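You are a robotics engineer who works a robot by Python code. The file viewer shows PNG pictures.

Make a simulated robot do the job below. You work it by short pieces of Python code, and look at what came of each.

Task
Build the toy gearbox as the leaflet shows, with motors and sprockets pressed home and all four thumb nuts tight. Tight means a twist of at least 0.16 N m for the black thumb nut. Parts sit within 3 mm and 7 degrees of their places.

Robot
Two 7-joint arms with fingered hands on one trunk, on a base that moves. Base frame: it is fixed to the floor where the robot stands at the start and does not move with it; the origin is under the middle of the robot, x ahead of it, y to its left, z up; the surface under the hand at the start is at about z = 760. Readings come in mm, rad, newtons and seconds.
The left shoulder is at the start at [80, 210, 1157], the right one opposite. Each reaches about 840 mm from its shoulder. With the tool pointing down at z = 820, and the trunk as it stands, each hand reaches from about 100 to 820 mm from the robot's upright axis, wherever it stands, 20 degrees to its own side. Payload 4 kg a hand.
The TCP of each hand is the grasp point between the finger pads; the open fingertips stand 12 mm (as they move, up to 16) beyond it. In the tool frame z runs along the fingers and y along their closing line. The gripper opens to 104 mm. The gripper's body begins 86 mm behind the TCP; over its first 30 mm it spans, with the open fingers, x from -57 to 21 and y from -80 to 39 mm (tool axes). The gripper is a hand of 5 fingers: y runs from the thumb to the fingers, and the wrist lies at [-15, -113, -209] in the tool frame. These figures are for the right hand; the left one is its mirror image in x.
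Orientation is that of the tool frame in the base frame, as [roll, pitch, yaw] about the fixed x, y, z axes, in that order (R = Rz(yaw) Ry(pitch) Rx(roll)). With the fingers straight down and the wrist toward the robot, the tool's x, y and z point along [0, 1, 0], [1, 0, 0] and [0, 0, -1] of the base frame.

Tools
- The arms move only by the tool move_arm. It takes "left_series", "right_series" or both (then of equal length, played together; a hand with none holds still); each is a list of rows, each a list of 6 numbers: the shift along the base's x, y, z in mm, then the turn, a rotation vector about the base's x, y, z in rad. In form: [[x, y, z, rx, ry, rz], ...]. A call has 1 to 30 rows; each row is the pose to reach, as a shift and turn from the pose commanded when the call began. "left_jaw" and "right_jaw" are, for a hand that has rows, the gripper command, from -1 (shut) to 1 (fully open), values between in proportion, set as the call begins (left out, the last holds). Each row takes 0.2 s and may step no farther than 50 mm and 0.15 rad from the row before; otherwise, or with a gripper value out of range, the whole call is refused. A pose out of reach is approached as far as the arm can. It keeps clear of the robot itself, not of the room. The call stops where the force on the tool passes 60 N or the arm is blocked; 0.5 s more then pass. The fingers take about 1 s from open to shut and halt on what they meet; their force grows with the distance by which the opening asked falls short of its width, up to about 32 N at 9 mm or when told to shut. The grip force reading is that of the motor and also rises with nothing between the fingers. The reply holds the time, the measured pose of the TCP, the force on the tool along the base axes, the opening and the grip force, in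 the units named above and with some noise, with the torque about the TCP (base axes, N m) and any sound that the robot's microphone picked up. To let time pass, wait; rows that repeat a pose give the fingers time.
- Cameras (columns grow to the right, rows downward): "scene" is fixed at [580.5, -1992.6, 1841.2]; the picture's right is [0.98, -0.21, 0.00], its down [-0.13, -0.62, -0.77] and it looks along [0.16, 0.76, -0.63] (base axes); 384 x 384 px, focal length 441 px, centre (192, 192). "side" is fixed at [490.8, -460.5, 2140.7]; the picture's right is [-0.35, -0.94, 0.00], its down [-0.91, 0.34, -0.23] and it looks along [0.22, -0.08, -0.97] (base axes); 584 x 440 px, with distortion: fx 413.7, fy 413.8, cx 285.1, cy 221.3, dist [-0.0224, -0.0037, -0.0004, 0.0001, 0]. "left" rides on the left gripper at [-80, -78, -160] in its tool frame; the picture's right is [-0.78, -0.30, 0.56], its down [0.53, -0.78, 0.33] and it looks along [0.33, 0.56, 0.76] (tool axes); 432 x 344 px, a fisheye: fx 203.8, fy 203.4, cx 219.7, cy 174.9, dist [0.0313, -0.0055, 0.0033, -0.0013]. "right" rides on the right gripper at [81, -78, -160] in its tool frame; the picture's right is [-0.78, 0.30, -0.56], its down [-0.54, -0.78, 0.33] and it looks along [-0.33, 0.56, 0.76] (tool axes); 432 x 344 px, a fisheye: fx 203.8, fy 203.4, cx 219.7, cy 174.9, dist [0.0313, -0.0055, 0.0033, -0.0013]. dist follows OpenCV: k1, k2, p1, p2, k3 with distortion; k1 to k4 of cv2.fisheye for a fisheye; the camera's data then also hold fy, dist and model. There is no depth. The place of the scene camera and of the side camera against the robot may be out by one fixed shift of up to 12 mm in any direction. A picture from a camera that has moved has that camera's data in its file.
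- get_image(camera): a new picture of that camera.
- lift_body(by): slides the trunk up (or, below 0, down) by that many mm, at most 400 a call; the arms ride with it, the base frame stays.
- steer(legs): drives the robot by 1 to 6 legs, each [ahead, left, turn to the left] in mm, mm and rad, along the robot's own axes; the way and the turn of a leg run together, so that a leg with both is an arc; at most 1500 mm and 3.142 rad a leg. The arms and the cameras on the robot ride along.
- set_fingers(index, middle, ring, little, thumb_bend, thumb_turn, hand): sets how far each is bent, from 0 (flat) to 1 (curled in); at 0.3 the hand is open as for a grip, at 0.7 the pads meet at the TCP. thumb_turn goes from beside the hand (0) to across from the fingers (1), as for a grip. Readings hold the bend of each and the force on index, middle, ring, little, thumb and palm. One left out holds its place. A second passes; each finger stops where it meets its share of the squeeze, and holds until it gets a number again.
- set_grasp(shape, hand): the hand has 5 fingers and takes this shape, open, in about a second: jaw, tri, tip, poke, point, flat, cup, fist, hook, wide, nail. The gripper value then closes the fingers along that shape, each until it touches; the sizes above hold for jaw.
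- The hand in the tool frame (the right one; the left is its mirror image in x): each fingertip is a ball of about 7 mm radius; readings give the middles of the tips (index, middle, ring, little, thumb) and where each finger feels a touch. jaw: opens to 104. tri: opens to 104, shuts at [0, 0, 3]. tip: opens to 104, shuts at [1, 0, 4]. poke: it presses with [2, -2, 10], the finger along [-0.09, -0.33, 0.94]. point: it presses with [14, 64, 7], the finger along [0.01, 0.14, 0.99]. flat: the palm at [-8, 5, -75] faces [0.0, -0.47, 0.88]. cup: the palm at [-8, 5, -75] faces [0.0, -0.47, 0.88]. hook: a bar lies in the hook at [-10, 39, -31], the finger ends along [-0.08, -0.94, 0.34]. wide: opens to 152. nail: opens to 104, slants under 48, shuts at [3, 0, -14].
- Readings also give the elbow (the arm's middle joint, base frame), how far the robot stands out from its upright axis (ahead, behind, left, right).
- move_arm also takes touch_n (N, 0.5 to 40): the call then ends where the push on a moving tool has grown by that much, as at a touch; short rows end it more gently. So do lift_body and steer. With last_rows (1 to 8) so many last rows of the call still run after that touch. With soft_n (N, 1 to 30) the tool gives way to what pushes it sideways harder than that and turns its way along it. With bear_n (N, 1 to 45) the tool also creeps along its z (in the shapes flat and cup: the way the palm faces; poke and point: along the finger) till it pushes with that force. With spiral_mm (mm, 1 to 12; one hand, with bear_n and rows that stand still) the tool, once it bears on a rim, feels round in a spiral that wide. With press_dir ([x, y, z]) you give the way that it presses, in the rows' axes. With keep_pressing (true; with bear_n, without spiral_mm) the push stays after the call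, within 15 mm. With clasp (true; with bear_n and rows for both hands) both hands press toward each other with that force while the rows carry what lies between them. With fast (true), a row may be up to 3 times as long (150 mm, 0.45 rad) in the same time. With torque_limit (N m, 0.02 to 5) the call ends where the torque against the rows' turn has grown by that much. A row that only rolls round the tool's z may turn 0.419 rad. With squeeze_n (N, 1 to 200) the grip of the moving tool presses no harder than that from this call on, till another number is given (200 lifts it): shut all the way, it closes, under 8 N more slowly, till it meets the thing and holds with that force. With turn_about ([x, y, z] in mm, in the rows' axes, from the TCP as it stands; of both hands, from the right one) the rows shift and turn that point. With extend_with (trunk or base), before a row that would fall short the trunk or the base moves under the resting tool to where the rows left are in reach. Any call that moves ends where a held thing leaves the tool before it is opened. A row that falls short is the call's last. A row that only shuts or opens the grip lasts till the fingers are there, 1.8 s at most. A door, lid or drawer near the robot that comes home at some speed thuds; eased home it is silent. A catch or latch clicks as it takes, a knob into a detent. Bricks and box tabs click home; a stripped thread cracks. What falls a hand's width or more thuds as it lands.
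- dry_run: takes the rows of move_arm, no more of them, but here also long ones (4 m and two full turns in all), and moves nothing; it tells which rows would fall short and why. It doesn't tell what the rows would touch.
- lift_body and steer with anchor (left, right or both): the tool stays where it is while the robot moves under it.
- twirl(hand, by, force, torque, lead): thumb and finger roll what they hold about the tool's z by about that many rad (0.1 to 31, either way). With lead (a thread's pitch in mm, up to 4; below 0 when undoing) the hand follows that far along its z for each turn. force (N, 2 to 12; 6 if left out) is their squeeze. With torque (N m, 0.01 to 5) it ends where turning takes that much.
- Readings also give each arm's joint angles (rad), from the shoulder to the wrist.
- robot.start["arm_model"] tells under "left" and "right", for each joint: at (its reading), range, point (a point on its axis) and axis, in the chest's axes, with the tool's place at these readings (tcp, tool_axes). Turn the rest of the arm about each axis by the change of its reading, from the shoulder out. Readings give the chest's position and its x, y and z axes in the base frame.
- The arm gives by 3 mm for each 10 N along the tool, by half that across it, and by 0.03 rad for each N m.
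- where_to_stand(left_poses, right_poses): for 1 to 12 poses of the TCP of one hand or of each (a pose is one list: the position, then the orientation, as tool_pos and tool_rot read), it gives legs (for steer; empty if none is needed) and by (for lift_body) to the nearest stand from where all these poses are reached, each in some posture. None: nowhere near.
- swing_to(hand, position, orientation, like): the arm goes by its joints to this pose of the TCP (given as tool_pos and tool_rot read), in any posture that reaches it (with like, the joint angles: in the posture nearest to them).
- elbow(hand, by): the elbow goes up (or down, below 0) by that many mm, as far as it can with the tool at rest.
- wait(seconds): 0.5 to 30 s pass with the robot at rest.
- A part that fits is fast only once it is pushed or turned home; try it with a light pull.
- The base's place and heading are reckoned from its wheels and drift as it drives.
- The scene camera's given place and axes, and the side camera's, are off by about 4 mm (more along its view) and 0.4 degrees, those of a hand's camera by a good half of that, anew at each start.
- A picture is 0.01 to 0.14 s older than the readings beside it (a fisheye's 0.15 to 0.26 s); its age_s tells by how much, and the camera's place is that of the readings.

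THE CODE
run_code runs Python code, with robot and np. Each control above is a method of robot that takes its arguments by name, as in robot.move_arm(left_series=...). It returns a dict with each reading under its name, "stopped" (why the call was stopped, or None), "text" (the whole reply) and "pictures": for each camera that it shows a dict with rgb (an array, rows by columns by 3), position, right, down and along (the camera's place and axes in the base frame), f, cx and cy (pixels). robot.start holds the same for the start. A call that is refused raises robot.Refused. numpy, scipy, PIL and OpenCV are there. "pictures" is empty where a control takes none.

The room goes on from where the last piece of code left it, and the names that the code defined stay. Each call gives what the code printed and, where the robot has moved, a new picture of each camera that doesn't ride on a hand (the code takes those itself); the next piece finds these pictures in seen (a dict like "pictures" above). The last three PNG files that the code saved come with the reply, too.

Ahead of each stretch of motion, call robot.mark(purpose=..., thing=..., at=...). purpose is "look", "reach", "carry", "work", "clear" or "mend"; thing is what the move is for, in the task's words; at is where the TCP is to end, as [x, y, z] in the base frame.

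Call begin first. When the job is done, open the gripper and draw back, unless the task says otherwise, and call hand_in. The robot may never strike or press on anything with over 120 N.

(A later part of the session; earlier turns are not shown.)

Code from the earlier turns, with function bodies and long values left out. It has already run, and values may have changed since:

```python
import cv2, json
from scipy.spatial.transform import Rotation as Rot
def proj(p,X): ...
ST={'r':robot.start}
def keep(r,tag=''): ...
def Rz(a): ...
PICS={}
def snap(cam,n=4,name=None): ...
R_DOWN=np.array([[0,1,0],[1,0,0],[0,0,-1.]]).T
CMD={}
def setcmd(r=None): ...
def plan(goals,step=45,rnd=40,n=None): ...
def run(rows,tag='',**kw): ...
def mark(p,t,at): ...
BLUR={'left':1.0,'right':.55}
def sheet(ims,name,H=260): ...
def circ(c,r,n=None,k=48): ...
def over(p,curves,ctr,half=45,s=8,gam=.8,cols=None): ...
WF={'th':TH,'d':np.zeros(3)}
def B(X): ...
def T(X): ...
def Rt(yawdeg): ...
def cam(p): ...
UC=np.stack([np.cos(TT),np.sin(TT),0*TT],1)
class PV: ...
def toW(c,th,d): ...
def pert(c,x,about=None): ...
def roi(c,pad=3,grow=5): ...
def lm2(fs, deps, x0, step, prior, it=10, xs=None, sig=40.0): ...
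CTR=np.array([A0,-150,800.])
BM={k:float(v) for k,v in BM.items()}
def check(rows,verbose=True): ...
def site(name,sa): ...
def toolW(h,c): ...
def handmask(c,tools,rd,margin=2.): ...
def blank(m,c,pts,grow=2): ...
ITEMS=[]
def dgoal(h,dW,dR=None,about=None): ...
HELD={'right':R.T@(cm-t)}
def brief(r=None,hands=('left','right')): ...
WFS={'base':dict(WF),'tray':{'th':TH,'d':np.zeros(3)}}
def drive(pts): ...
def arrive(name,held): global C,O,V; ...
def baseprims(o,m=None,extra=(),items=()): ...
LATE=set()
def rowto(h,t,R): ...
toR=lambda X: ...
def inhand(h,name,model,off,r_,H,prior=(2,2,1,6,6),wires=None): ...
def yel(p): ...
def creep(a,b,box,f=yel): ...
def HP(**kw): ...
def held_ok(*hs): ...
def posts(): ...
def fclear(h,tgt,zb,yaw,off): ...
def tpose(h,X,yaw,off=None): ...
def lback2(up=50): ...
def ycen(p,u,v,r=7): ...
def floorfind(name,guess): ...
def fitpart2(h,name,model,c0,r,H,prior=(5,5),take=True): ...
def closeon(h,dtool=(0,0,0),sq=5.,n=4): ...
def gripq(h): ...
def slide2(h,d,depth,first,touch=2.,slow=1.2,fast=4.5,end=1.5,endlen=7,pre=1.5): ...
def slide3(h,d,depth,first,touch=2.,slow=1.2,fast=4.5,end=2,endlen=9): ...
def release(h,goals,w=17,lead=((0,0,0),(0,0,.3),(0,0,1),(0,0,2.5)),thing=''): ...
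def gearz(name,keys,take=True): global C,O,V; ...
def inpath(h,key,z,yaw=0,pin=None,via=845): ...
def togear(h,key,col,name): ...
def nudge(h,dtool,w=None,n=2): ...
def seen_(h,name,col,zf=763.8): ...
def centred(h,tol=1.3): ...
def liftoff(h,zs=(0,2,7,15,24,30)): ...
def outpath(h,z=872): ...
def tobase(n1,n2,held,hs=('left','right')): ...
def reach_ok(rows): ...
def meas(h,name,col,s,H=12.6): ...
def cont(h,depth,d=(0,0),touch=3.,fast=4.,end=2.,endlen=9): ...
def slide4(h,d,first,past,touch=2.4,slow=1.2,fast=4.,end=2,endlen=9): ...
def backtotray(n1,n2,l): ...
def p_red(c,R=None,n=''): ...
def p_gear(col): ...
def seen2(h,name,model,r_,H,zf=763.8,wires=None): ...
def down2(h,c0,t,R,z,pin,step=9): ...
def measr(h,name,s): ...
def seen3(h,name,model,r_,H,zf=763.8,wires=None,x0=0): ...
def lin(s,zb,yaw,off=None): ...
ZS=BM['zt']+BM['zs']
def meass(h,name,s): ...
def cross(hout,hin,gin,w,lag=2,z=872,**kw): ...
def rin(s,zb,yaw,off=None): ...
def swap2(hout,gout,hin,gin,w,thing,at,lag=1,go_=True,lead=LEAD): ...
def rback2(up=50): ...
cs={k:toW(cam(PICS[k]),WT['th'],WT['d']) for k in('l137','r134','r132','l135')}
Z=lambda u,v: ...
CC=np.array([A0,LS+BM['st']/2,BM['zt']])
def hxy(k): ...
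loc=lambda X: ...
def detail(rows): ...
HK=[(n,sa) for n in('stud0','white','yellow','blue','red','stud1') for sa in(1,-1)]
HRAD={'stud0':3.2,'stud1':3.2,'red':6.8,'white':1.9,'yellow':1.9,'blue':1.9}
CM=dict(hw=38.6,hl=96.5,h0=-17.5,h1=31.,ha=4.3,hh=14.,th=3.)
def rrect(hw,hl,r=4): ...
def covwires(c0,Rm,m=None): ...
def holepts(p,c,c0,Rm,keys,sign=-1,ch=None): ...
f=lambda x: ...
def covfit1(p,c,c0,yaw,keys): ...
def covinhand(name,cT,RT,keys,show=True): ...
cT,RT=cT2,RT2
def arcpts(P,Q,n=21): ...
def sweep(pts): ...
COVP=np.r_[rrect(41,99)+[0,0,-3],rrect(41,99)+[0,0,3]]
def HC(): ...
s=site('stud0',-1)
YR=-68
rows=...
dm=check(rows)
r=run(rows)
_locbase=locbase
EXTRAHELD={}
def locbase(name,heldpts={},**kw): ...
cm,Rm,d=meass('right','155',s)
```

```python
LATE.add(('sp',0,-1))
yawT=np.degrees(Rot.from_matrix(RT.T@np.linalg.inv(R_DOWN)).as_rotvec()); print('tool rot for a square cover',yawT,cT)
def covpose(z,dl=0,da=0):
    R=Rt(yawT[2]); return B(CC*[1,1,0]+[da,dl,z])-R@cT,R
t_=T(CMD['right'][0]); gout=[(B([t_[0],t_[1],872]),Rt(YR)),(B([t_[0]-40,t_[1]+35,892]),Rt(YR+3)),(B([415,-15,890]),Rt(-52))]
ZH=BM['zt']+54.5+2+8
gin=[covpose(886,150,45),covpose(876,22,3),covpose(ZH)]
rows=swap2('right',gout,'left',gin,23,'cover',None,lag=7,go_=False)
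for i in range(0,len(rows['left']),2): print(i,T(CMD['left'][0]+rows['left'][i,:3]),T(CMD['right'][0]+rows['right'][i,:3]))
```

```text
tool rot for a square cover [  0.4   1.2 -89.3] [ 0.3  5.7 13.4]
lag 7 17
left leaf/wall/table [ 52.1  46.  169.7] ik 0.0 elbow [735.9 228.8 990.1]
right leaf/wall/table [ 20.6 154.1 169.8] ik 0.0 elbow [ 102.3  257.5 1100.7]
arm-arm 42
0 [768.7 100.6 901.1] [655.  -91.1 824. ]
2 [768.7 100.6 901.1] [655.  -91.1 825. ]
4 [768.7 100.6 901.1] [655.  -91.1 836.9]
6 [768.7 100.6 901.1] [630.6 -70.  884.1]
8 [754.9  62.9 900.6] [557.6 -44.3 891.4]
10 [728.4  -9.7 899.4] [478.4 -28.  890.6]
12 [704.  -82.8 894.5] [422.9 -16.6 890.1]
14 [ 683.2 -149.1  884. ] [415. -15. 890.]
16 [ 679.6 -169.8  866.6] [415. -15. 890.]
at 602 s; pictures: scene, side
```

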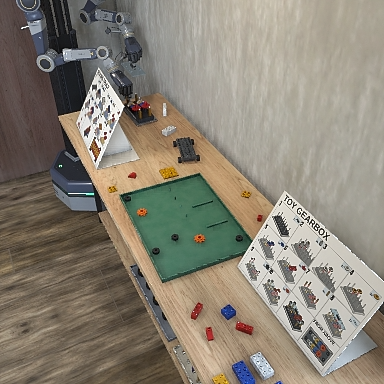

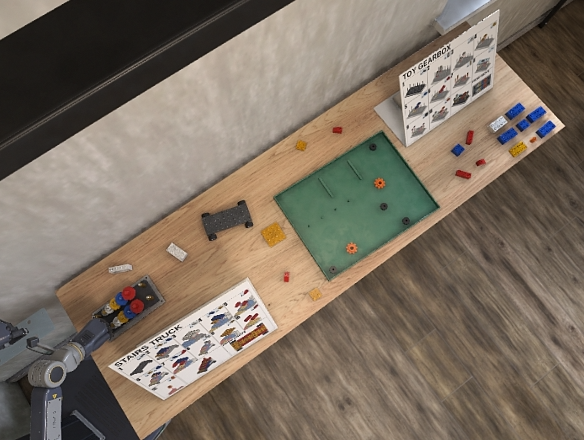

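```python
gout=[(B([t_[0],t_[1],886]),Rt(YR)),(B([t_[0]-60,t_[1]+70,896]),Rt(YR+3)),(B([415,-5,890]),Rt(-52))]
r=swap2('right',gout,'left',gin,23,'cover',covpose(BM['zt']+40.5)[0],lag=7); held_ok('left'); gripq('left')
O={h:cam(snap(h,8,h[0]+'156')) for h in('left','right')}; C={h:toW(O[h],WF['th'],WF['d']) for h in O}; t,R=toolW('left',C['left']); c0=t+R@cT; Rm=R@RT
cv=covwires(c0,Rm)+[circ(site(n,sa)+[0,0,BM['zs']],1.5) for n in('stud0','stud1') for sa in(1,-1)]
sheet([over(C['left'],cv,c0,half=115,s=4,gam=.7)],'fit.png',920); sheet([over(C['right'],cv,c0-[0,0,20],half=85,s=6,gam=.7)],'fit2.png',1000)
```

```text
lag 7 17
left leaf/wall/table [ 52.1  46.  169.7] ik 0.0 elbow [735.9 228.8 990.1]
right leaf/wall/table [ 39.5 154.1 170.2] ik 0.0 elbow [  83.9  241.8 1118.6]
arm-arm 35
t 607.6 stopped   
  left T [ 681.  -169.3  864.5] rot [-3.139, 0.004, 0.49] F [-0.1, 0.4, -1.2] M [-0.02, -0.01, 0.01] w 42.5 ff [11.5, 0.0, 0.1, 0.0, 11.5, 0.0] elb [740.  230.9 992.8]
  right T [414.8  -7.2 890.6] rot [3.14, -0.001, 1.13] F [0.2, 0.0, 0.0] M [-0.02, 0.03, 0.03] w 23.5 ff [0.0, 0.0, 0.0, 0.0, 0.1, 0.0] elb [  76.4  236.1 1125.1]
 held [('left', 42.5, 11.5, 11.5)]
  left w 42.5 F 11.5 11.5 tips [ 0.5 28.8  4.4] [  0.2 -29.6   3.6] mid [ 0.3 -0.4  4. ] touch [0.4, 24.2, 4.2] [0.2, -25.1, 2.9]
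at 608 s; pictures: scene, side, fit.png, fit2.png
```

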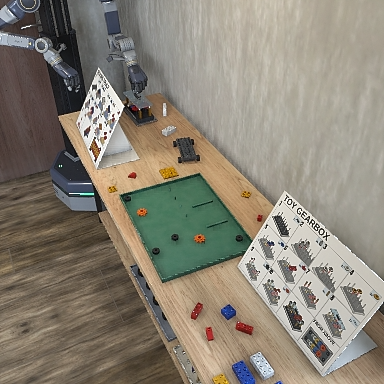

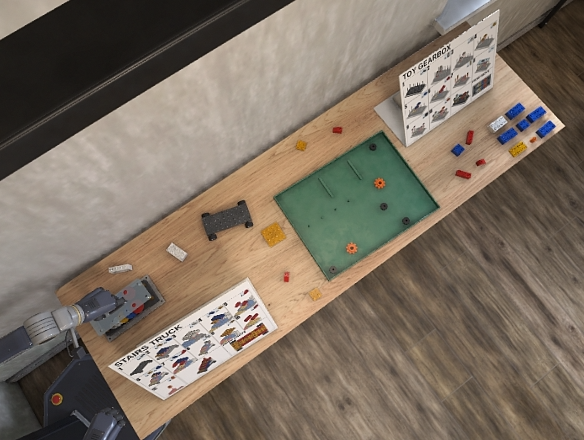

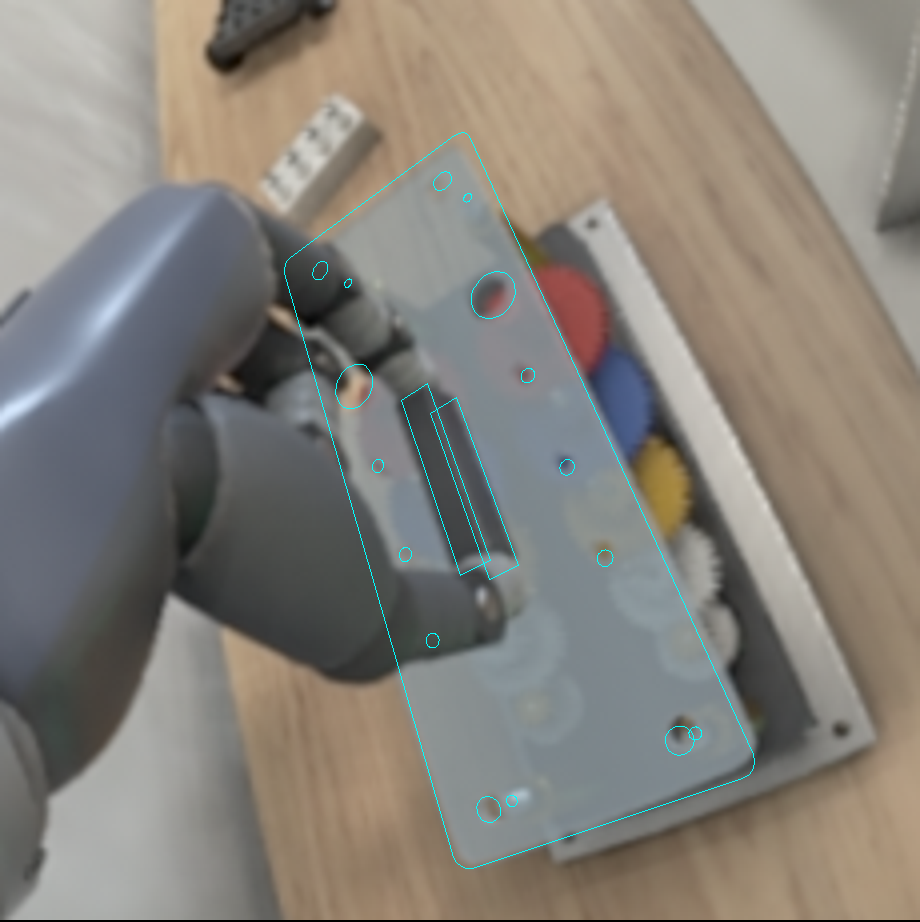

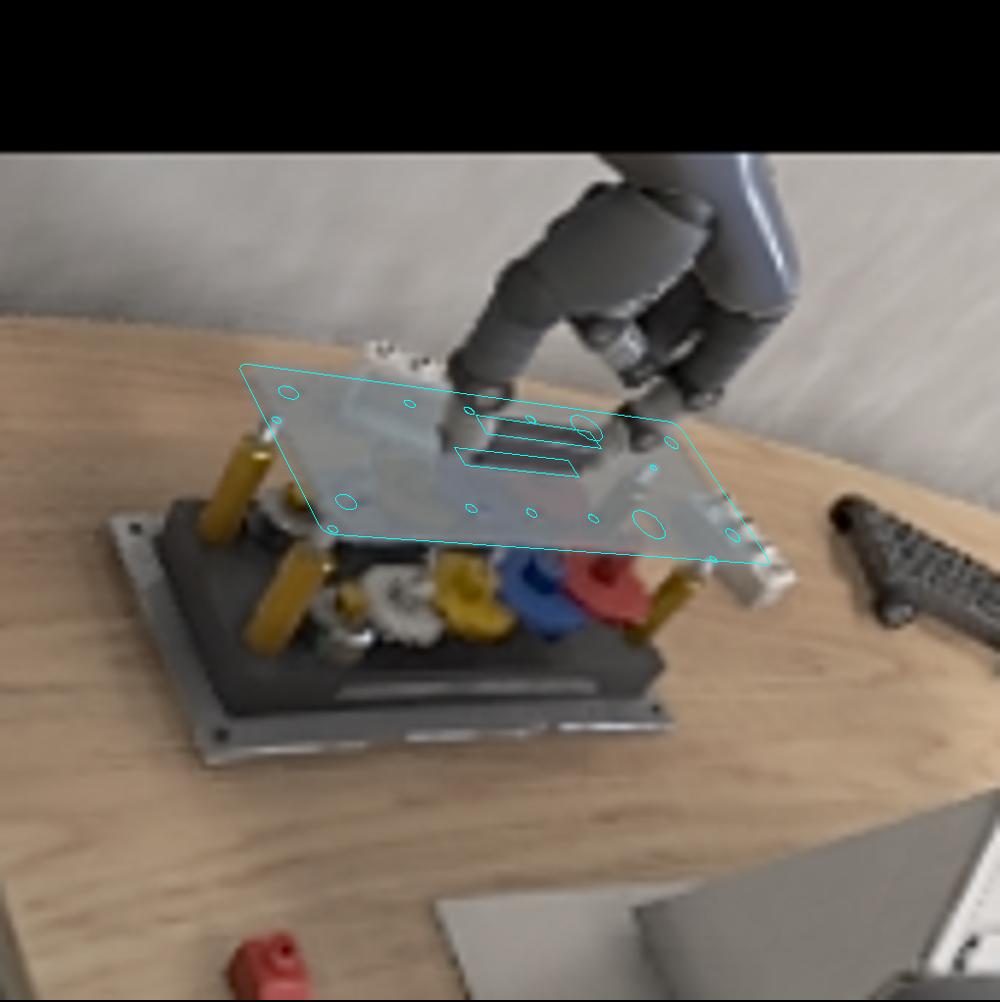

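```python
def p_cover(c0,Rm,o,m=None,holes=True):
    m=m or CM; t2=m['th']/2; ol=rrect(m['hw'],m['hl'],m.get('rc',4)); W=lambda P:c0+np.asarray(P)@Rm.T
    out=[('h',W(np.r_[ol-[0,0,t2],ol+[0,0,t2]]),'cside'),('p',W(ol+[0,0,t2]),'ctop')]
    if holes:
        for k in HK:
            ctr=np.r_[hxy(k),0]; rr=m.get('r'+k[0][:4],HRAD[k[0]]); A=W(UC*rr+ctr+[0,0,t2]); Bm=W(UC*rr+ctr-[0,0,t2]); Bm=o+(Bm-o)*(((A[0]-o)@Rm[:,2])/((Bm[0]-o)@Rm[:,2]))
            a2=((A-c0)@Rm)[:,:2].astype(np.float32); b2=((Bm-c0)@Rm)[:,:2].astype(np.float32); ar,I=cv2.intersectConvexConvex(a2,b2)
            if I is not None and len(I)>2: I=I.reshape(-1,2); out.append(('p',W(np.c_[I,np.full(len(I),t2)]),'ch%s%d'%k))
    hb=np.array([[m['ha'],m['h1'],t2],[-m['ha'],m['h1'],t2],[-m['ha'],m['h0'],t2],[m['ha'],m['h0'],t2]])
    return out+[('h',W(np.r_[hb,hb+[0,0,m['hh']]]),'hside'),('p',W(hb+[0,0,m['hh']]),'htop')]
CM.update(th=4.,ha=5.,hh=13.,rc=4.,rstud=3.3,rred=6.8)
WT=WFS['tray']; names=['l149','l137','r134']; Ws={'l149':WT,'l137':None,'r134':None}
c1=toW(cam(PICS['l149']),WT['th'],WT['d']); cams=[c1,cs['l137'],cs['r134']]; P0=[np.array([630.7,-1001.7,774.7]),np.array([630.1,-990.9,775.5]),np.array([630.1,-990.9,775.5])]; Y0=np.radians([-1.5,-.95,-.95]); Vs=[]
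for nm,c,p0,y0 in zip(names,cams,P0,Y0):
    m=np.zeros((344,432),np.uint8); uv=proj(c,p0+rrect(45,103)@Rz(y0).T); uv2=proj(c,p0+np.linspace(rrect(45,103),np.roll(rrect(45,103),1,0),6).reshape(-1,3)@Rz(y0).T); cv2.fillPoly(m,[cv2.convexHull(uv2.round().astype(np.int32))],1)
    h=c['cam']; m=m*handmask(c,{h:toolW(h,c)},PICS[nm]['read'],3.)
    if nm=='l149': m=blank(m,c,p0+np.array([[-40,-50,0],[10,-70,0],[10,-100,0],[-40,-100,0.]]),0)
    Vs.append(PV(c,(*(uv2.min(0)-2),*(uv2.max(0)+3)),m.astype(float),ss=5,hp=.8))
dk=['hw','hl','th','rc','h0','h1','ha','hh','rstud','rred']; nd=len(dk)
def dense_ol(pr):
    out=[]
    for ty,P,l in pr:
        if l=='ctop': P=np.linspace(P,np.roll(P,-1,0),5,endpoint=False).transpose(1,0,2).reshape(-1,3)
        out.append((ty,P,l))
    return out
_rrect=rrect
def rrect(hw,hl,r=4):
    P=_rrect(hw,hl,r); out=[]
    for a,b in zip(P,np.roll(P,-1,0)):
        n=max(1,int(np.linalg.norm(b-a)//20)); out+=list(np.linspace(a,b,n,endpoint=False))
    return np.array(out)
def fi(x,i,img=False):
    m={**CM,**{k:CM[k]+x[j] for j,k in enumerate(dk)}}; y=x[nd+6*i:nd+6*i+6]
    return Vs[i].fit(cams[i],p_cover(P0[i]+y[:3],Rot.from_rotvec(y[3:]/100).as_matrix()@Rz(Y0[i]),cams[i]['position'],m),img)
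x,e,sd=lm2([(lambda x,i=i:fi(x,i)) for i in range(3)],[list(range(nd))+list(range(nd+6*i,nd+6*i+6)) for i in range(3)],np.zeros(nd+18),.3,[2]*nd+[2,2,1.5,.3,.3,1]*3,it=8)
print({k:round(CM[k]+x[j],2) for j,k in enumerate(dk)},sd[:nd].round(2),x[nd:].reshape(3,6),e)
sheet([im for i in range(3) for im in(Vs[i].I*(.5+.5*Vs[i].W[...,None]),fi(x,i,True))],'fit.png',480)
```

```text
{'hw': np.float64(37.67), 'hl': np.float64(95.62), 'th': np.float64(3.61), 'rc': np.float64(4.41), 'h0': np.float64(-17.11), 'h1': np.float64(31.09), 'ha': np.float64(5.15), 'hh': np.float64(12.62), 'rstud': np.float64(3.18), 'rred': np.float64(6.52)} [0.1 0.2 0.2 0.4 0.3 0.2 0.1 0.2 0.2 0.2] [[ 0.2 -0.1 -0.1 -0.1  0.2 -0.1]
 [ 0.6 -0.   0.2  0.1 -0.4  0.1]
 [-0.1 -0.5 -0.7 -0.1  0.   0.5]] [2.574220895767212, 1.888357400894165, 1.4251445531845093]
at 608 s; pictures: fit.png
```

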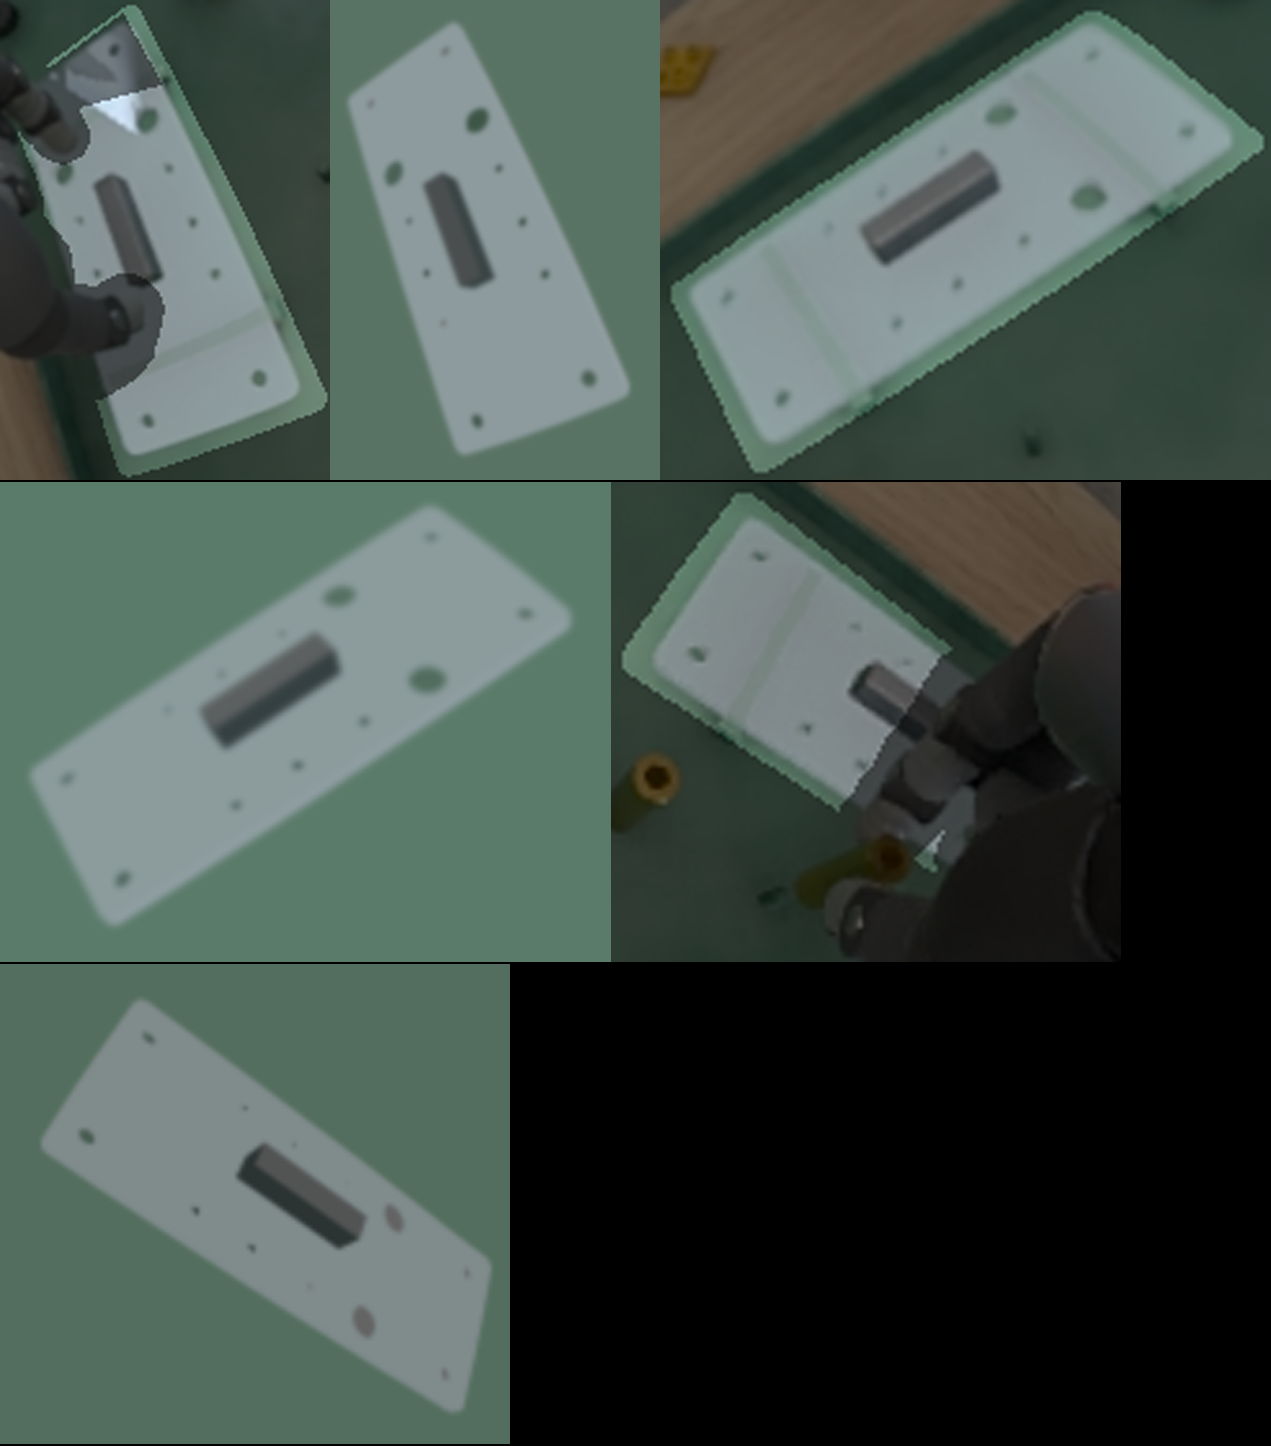

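```python
CM.update({k:float(CM[k]+x[j]) for j,k in enumerate(dk)})
def draw(s,c,prims,labs):
    cv=np.zeros((s.h*s.ss,s.w*s.ss),np.uint8)
    if not prims: return cv
    uv=proj(c,np.concatenate([q_[1] for q_ in prims])); uv=np.round(((uv-s.box[:2]+.5)*s.ss-.5)*16).astype(np.int32); k=0
    for ty,P,l in prims:
        q_=uv[k:k+len(P)]; k+=len(P)
        if ty=='h': q_=cv2.convexHull(q_)
        cv2.fillPoly(cv,[q_.reshape(-1,1,2)],0 if l.startswith('ch') else labs.setdefault(l,len(labs)),8,4)
    return cv
def fit2(s,c,base,cov,top=(),img=False,alpha=.2):
    # colour = see-through*base colour + own colour of the plate
    lb={'bg':0}; lc={'none':0,'cside':1,'ctop':2}; a=draw(s,c,base,lb); b=draw(s,c,list(cov)+list(top),lc); nb,nc=len(lb),len(lc)
    w=np.where(b==0,1.,np.where(b<=2,alpha,0.)).ravel()
    A=np.bincount(s.idx*nb+a.ravel(),weights=w,minlength=s.h*s.w*nb).reshape(s.h,s.w,nb); Bc=np.bincount(s.idx*nc+b.ravel(),minlength=s.h*s.w*nc).reshape(s.h,s.w,nc)[...,1:]
    A=np.concatenate([A,Bc],2).astype(np.float32)/s.ss**2; A=A[...,A.sum((0,1))>0]
    A=cv2.GaussianBlur(np.ascontiguousarray(A),(0,0),BLUR[s.cam]).reshape(A.shape); Ah=s.HP(A)
    co=np.linalg.solve((Ah.T@Ah).astype(float)+1e-2*np.eye(Ah.shape[1]),(Ah.T@s.Y).astype(float)+1e-2*100).astype(np.float32)
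    return A@co if img else (Ah@co-s.Y).ravel()
def covmeas(name,take=True,held=True,z0=None,it=7):
    global C,O,cT,RT
    O={h:cam(snap(h,6,h[0]+name) if take else PICS[h[0]+name]) for h in('left','right')}; C0={h:toW(O[h],WF['th'],WF['d']) for h in O}; tools={h:toolW(h,C0[h]) for h in C0}; rd=PICS['l'+name]['read']
    t,R=tools['left']; c0,Rm=(t+R@cT,R@RT) if held else (CC+[0,0,z0],np.eye(3)); Vs={}
    for h,c in C0.items():
        box,m=roi(c,grow=3); k=np.zeros((344,432),np.uint8); uv=proj(c,c0+np.r_[rrect(43,101),[[0,0,20]]]@Rm.T); cv2.fillPoly(k,[cv2.convexHull(uv.round().astype(np.int32))],1); m=np.maximum(m,k); yy,xx=np.nonzero(m)
        Vs[h]=PV(c,(xx.min()-2,yy.min()-2,xx.max()+3,yy.max()+3),m*handmask(c,tools,rd,2.),ss=3)
    def cp(x): return c0+x[12:15],Rot.from_rotvec(x[15:18]/100).as_matrix()@Rm
    def f(x,h,i,img=False):
        c=pert(C0[h],x[6*i:6*i+6],CTR); return fit2(Vs[h],c,baseprims(c['position'],items=ITEMS),p_cover(*cp(x),c['position']),img=img)
    x,e,sd=lm2([lambda x:f(x,'left',0),lambda x:f(x,'right',1)],[list(range(6))+list(range(12,18)),list(range(6,18))],np.zeros(18),[.4,.4,.4,2,2,2]*2+[.4]*6,[3,3,1.5,3,3,6]*2+[3,3,2,2,2,2],it=it)
    C={h:pert(C0[h],x[6*i:6*i+6],CTR) for i,h in enumerate(('left','right'))}; c1,R1=cp(x); rv=np.degrees(Rot.from_matrix(R1).as_rotvec())
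    print(' cams',x[:12].reshape(2,6),'rms',np.round(e,1)); print(' cover off',c1-CC,'rot deg',np.round(rv,2).tolist(),'sd',np.round(sd[12:],2).tolist())
    print(' holes off',[(c1+R1@np.r_[hxy(k),0]-site(*k)).round(1).tolist() for k in HK if k[0].startswith('stud')])
    if held: t,R=toolW('left',C['left']); cT,RT=R.T@(c1-t),R.T@R1; print(' in tool',cT)
    sheet([im for i,h in enumerate(('left','right')) for im in(Vs[h].I*(.5+.5*Vs[h].W[...,None]),f(x,h,i,True))],'fit.png',560)
    return c1,R1
import time; t0=time.time(); c1,R1=covmeas('156',take=False); print(time.time()-t0)
```

```text
cams [[-0.3 -0.1  0.5  1.  -6.5  0.2]
 [-0.9 -1.2 -0.6 -3.3 -3.3 -5.5]] rms [4.2 7.3]
 cover off [ 1.1 -0.5 62.7] rot deg [-0.75, -0.77, 1.69] sd [0.16, 0.17, 0.22, 0.23, 0.23, 0.15]
 holes off [[-1.4, 0.2, 61.9], [-1.4, -1.3, 61.3], [3.5, 0.3, 64.2], [3.5, -1.2, 63.5]]
 in tool [ 1.   6.4 13.7]
18.711151599884033
at 608 s; pictures: fit.png
```

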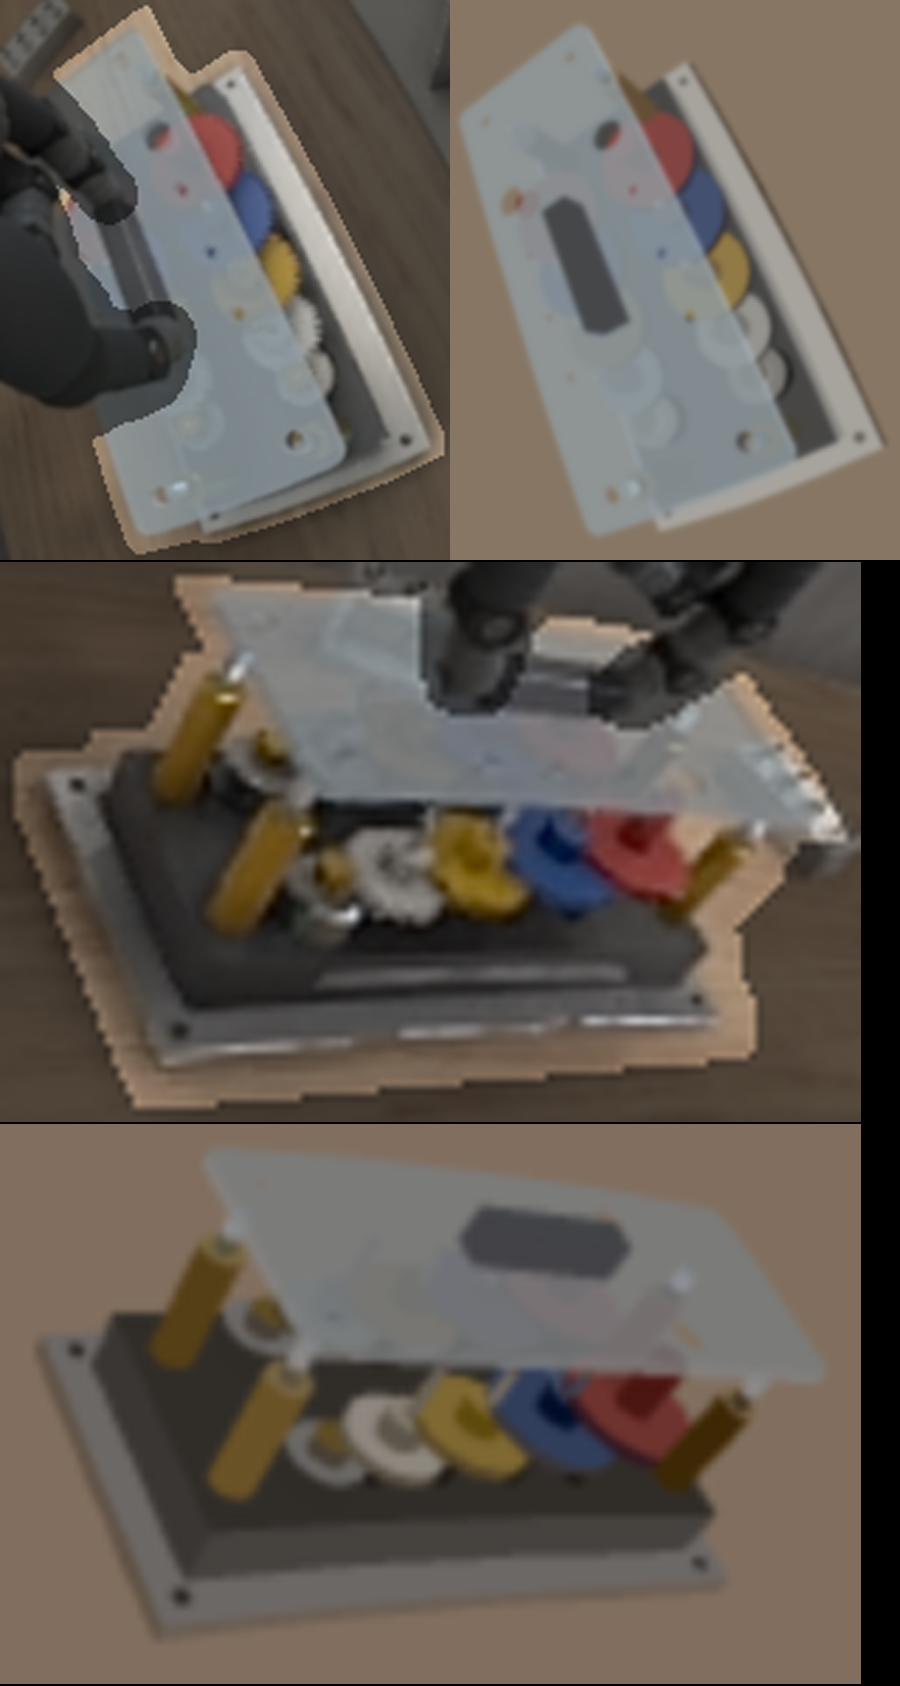

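```python
def covcorr(c1,R1,z,gain=1.):
    rv=Rot.from_matrix(R1).as_rotvec(); Q=Rot.from_rotvec(-rv*np.array([.8,.8,1.])*gain).as_matrix(); d=(CC+[0,0,z])-c1; d[:2]*=gain
    return dgoal('left',d,Q,about=cT)
g=covcorr(c1,R1,58.8); row=np.array(rowto('left',*g)); r=run({'left':[row*.6,row,row]}); brief(hands=('left',))
c1,R1=covmeas('157')
```

```text
t 608.7 stopped   
  left T [ 679.5 -169.4  861.6] rot [-3.134, 0.013, 0.463] F [-0.1, 0.6, -0.2] M [-0.01, -0.01, 0.01] w 42.1 ff [11.5, 0.1, 0.1, 0.1, 11.5, 0.0] elb [738.  230.2 989.6]
 cams [[ 0.1 -0.2  0.3  1.9 -0.7 -2.5]
 [-1.3 -3.5  0.6 -7.   1.1 -9.1]] rms [4.2 7. ]
 cover off [-0.   0.2 58.9] rot deg [0.44, -0.48, -2.41] sd [0.14, 0.16, 0.21, 0.24, 0.34, 0.15]
 holes off [[3.5, -1.0, 59.7], [3.5, 1.1, 59.3], [-3.6, -0.8, 58.4], [-3.5, 1.3, 58.0]]
 in tool [ 0.7  6.1 13.8]
at 609 s; pictures: scene, side, fit.png
```

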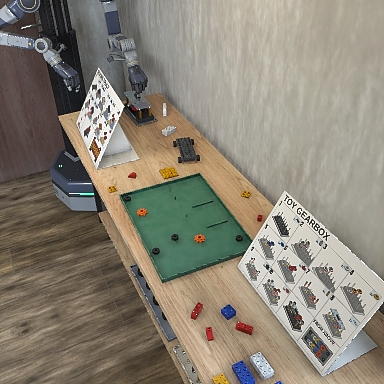

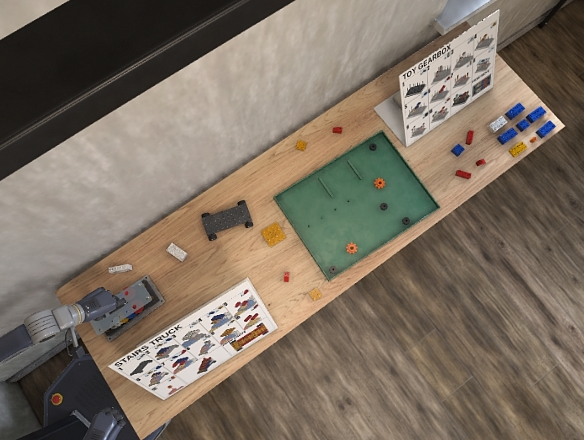

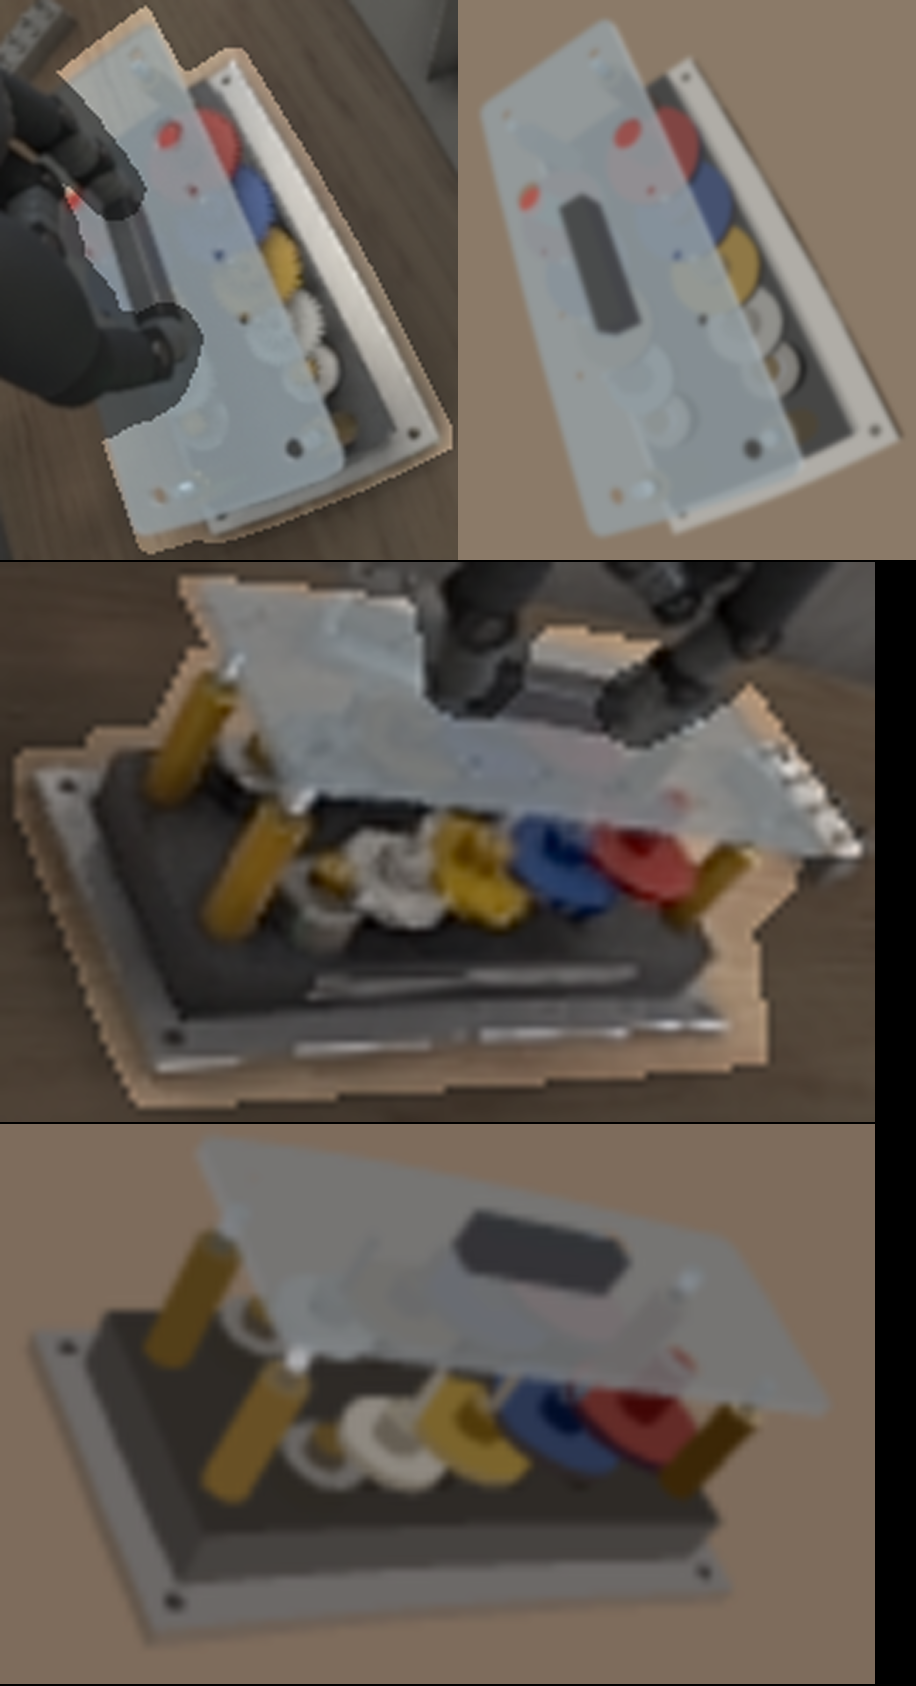

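```python
c1,R1=covmeas('158')
```

```text
cams [[ 0.1 -0.1  0.1  2.6 -3.9 -1.4]
 [-1.2 -3.3  0.8 -0.4 -4.6 -7.5]] rms [4.1 7.1]
 cover off [-0.2  0.3 58.5] rot deg [1.25, 0.11, -2.09] sd [0.15, 0.17, 0.21, 0.26, 0.39, 0.16]
 holes off [[2.9, -0.7, 60.3], [2.9, 1.1, 60.4], [-3.3, -0.5, 56.6], [-3.2, 1.3, 56.7]]
 in tool [ 0.6  6.  14. ]
at 609 s; pictures: fit.png
```

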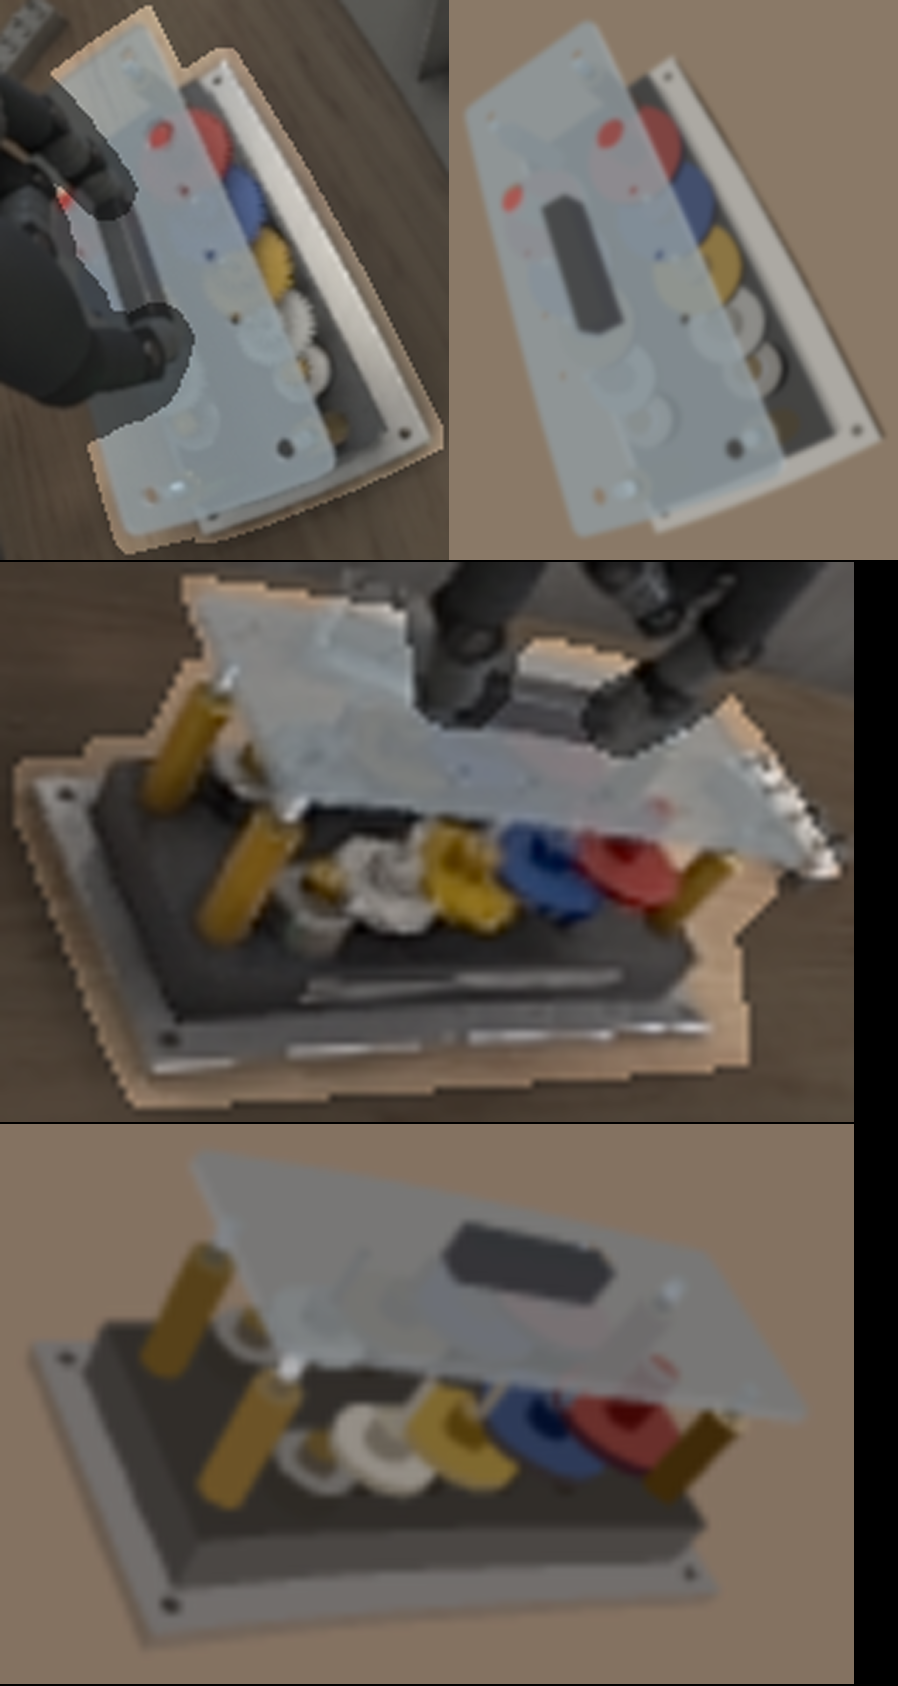

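```python
R1m=Rot.from_rotvec(np.radians([.85,-.2,-2.15])).as_matrix()
g=covcorr(c1,R1m,58.8); row=np.array(rowto('left',*g)); r=run({'left':[row*.2,row*.55,row*.85,row,row,row]}); brief(hands=('left',))
c1,R1=covmeas('159',it=10)
```

```text
t 609.9 stopped   
  left T [ 679.2 -168.9  861.6] rot [-3.141, 0.016, 0.495] F [-0.1, -0.4, -1.0] M [0.0, 0.01, -0.03] w 42.3 ff [12.0, 0.1, 0.0, 0.1, 12.0, 0.0] elb [739.7 231.7 988.3]
 cams [[-0.2  0.2 -0.2 -1.9 -1.9  1.9]
 [-0.8 -1.1 -0.5 -3.6  2.9 -4.7]] rms [4.1 7. ]
 cover off [-0.2  1.6 59.3] rot deg [0.05, 0.89, 1.53] sd [0.16, 0.21, 0.25, 0.27, 0.36, 0.18]
 holes off [[-2.4, 2.3, 59.0], [-2.4, 0.9, 59.8], [2.1, 2.3, 58.8], [2.1, 1.0, 59.6]]
 in tool [ 0.7  5.5 13. ]
at 610 s; pictures: scene, side, fit.png
```

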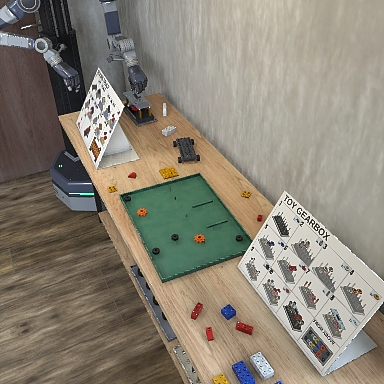

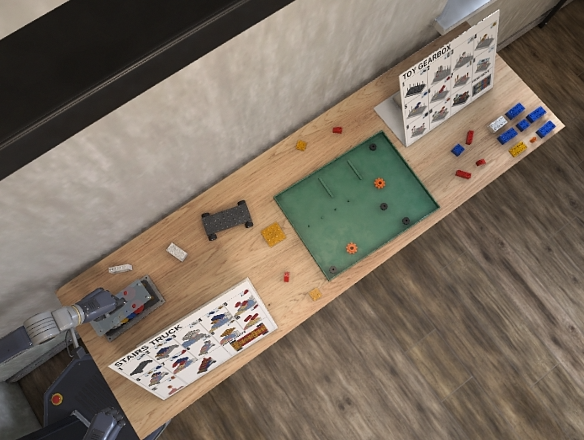

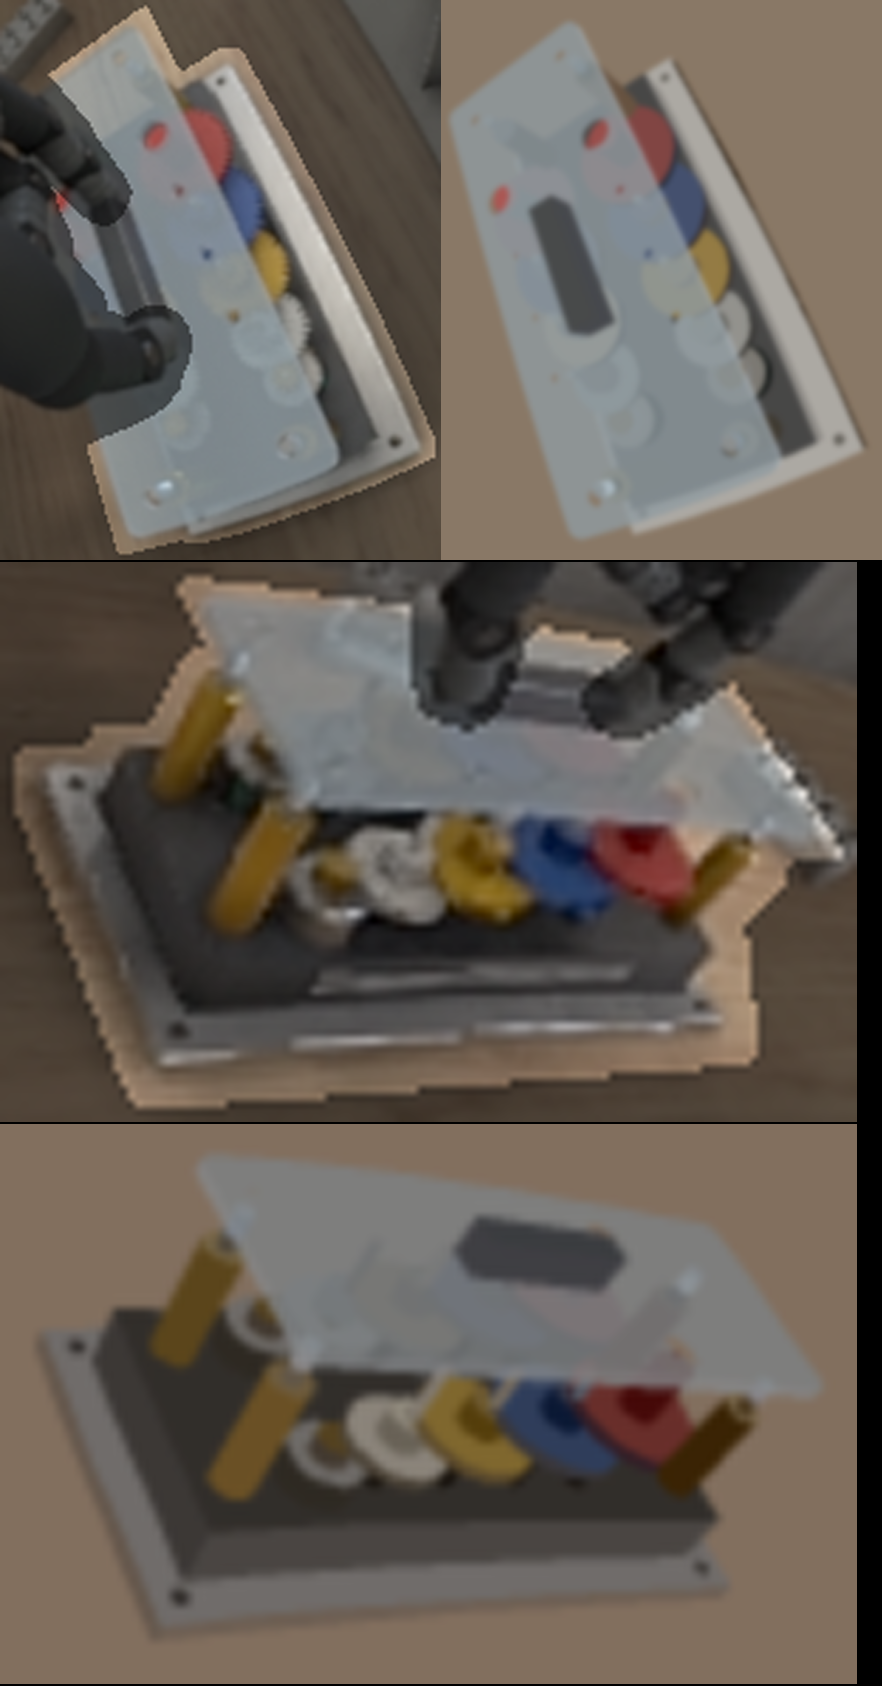

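```python
g=dgoal('left',[.2,-1.3,0],Rot.from_rotvec(np.radians([0,-.3,-.55])).as_matrix(),about=cT); row=np.array(rowto('left',*g)); z0=T(ST['r']['left_tool_pos'])[2]
zs=[.3,1.,2,3,4,5,6,7.2,8.4,9.6,11,12.5,14,15.5,17,18.5,19.7]
rows=[row*(.6 if i==0 else 1)-[0,0,z,0,0,0] for i,z in enumerate(zs)]
r=run({'left':rows},touch_n=3.); brief(hands=('left',)); print('went',z0-T(r['left_tool_pos'])[2]); gripq('left')
c1,R1=covmeas('160',it=10)
```

```text
t 611.8 stopped stopped in row 7 (left hand): the force on the tool changed by as much  
  left T [ 680.2 -171.   860.2] rot [3.138, 0.012, 0.487] F [0.1, -0.1, -0.2] M [-0.02, 0.0, 0.0] w 42.9 ff [12.1, 0.0, 0.0, 0.0, 12.2, 0.0] elb [740.5 233.1 991. ]
went 1.3999999999999773
  left w 42.9 F 12.1 12.2 tips [ 0.9 30.1  4. ] [  0.5 -31.3   2.4] mid [ 0.7 -0.6  3.2] touch [0.9, 24.3, 3.1] [0.2, -24.8, 2.3]
 cams [[-0.1  1.2 -0.1  0.7 -1.6  0.7]
 [-1.1 -1.3 -0.7 -3.4  0.4 -3.3]] rms [4.2 7.1]
 cover off [ 0.2 -0.2 57.2] rot deg [0.6, 1.77, 1.67] sd [0.16, 0.2, 0.24, 0.29, 0.36, 0.22]
 holes off [[-2.2, 0.5, 57.3], [-2.2, -1.0, 58.9], [2.6, 0.5, 55.5], [2.6, -0.9, 57.0]]
 in tool [ 0.5  5.8 13.4]
at 612 s; pictures: scene, side, fit.png
```

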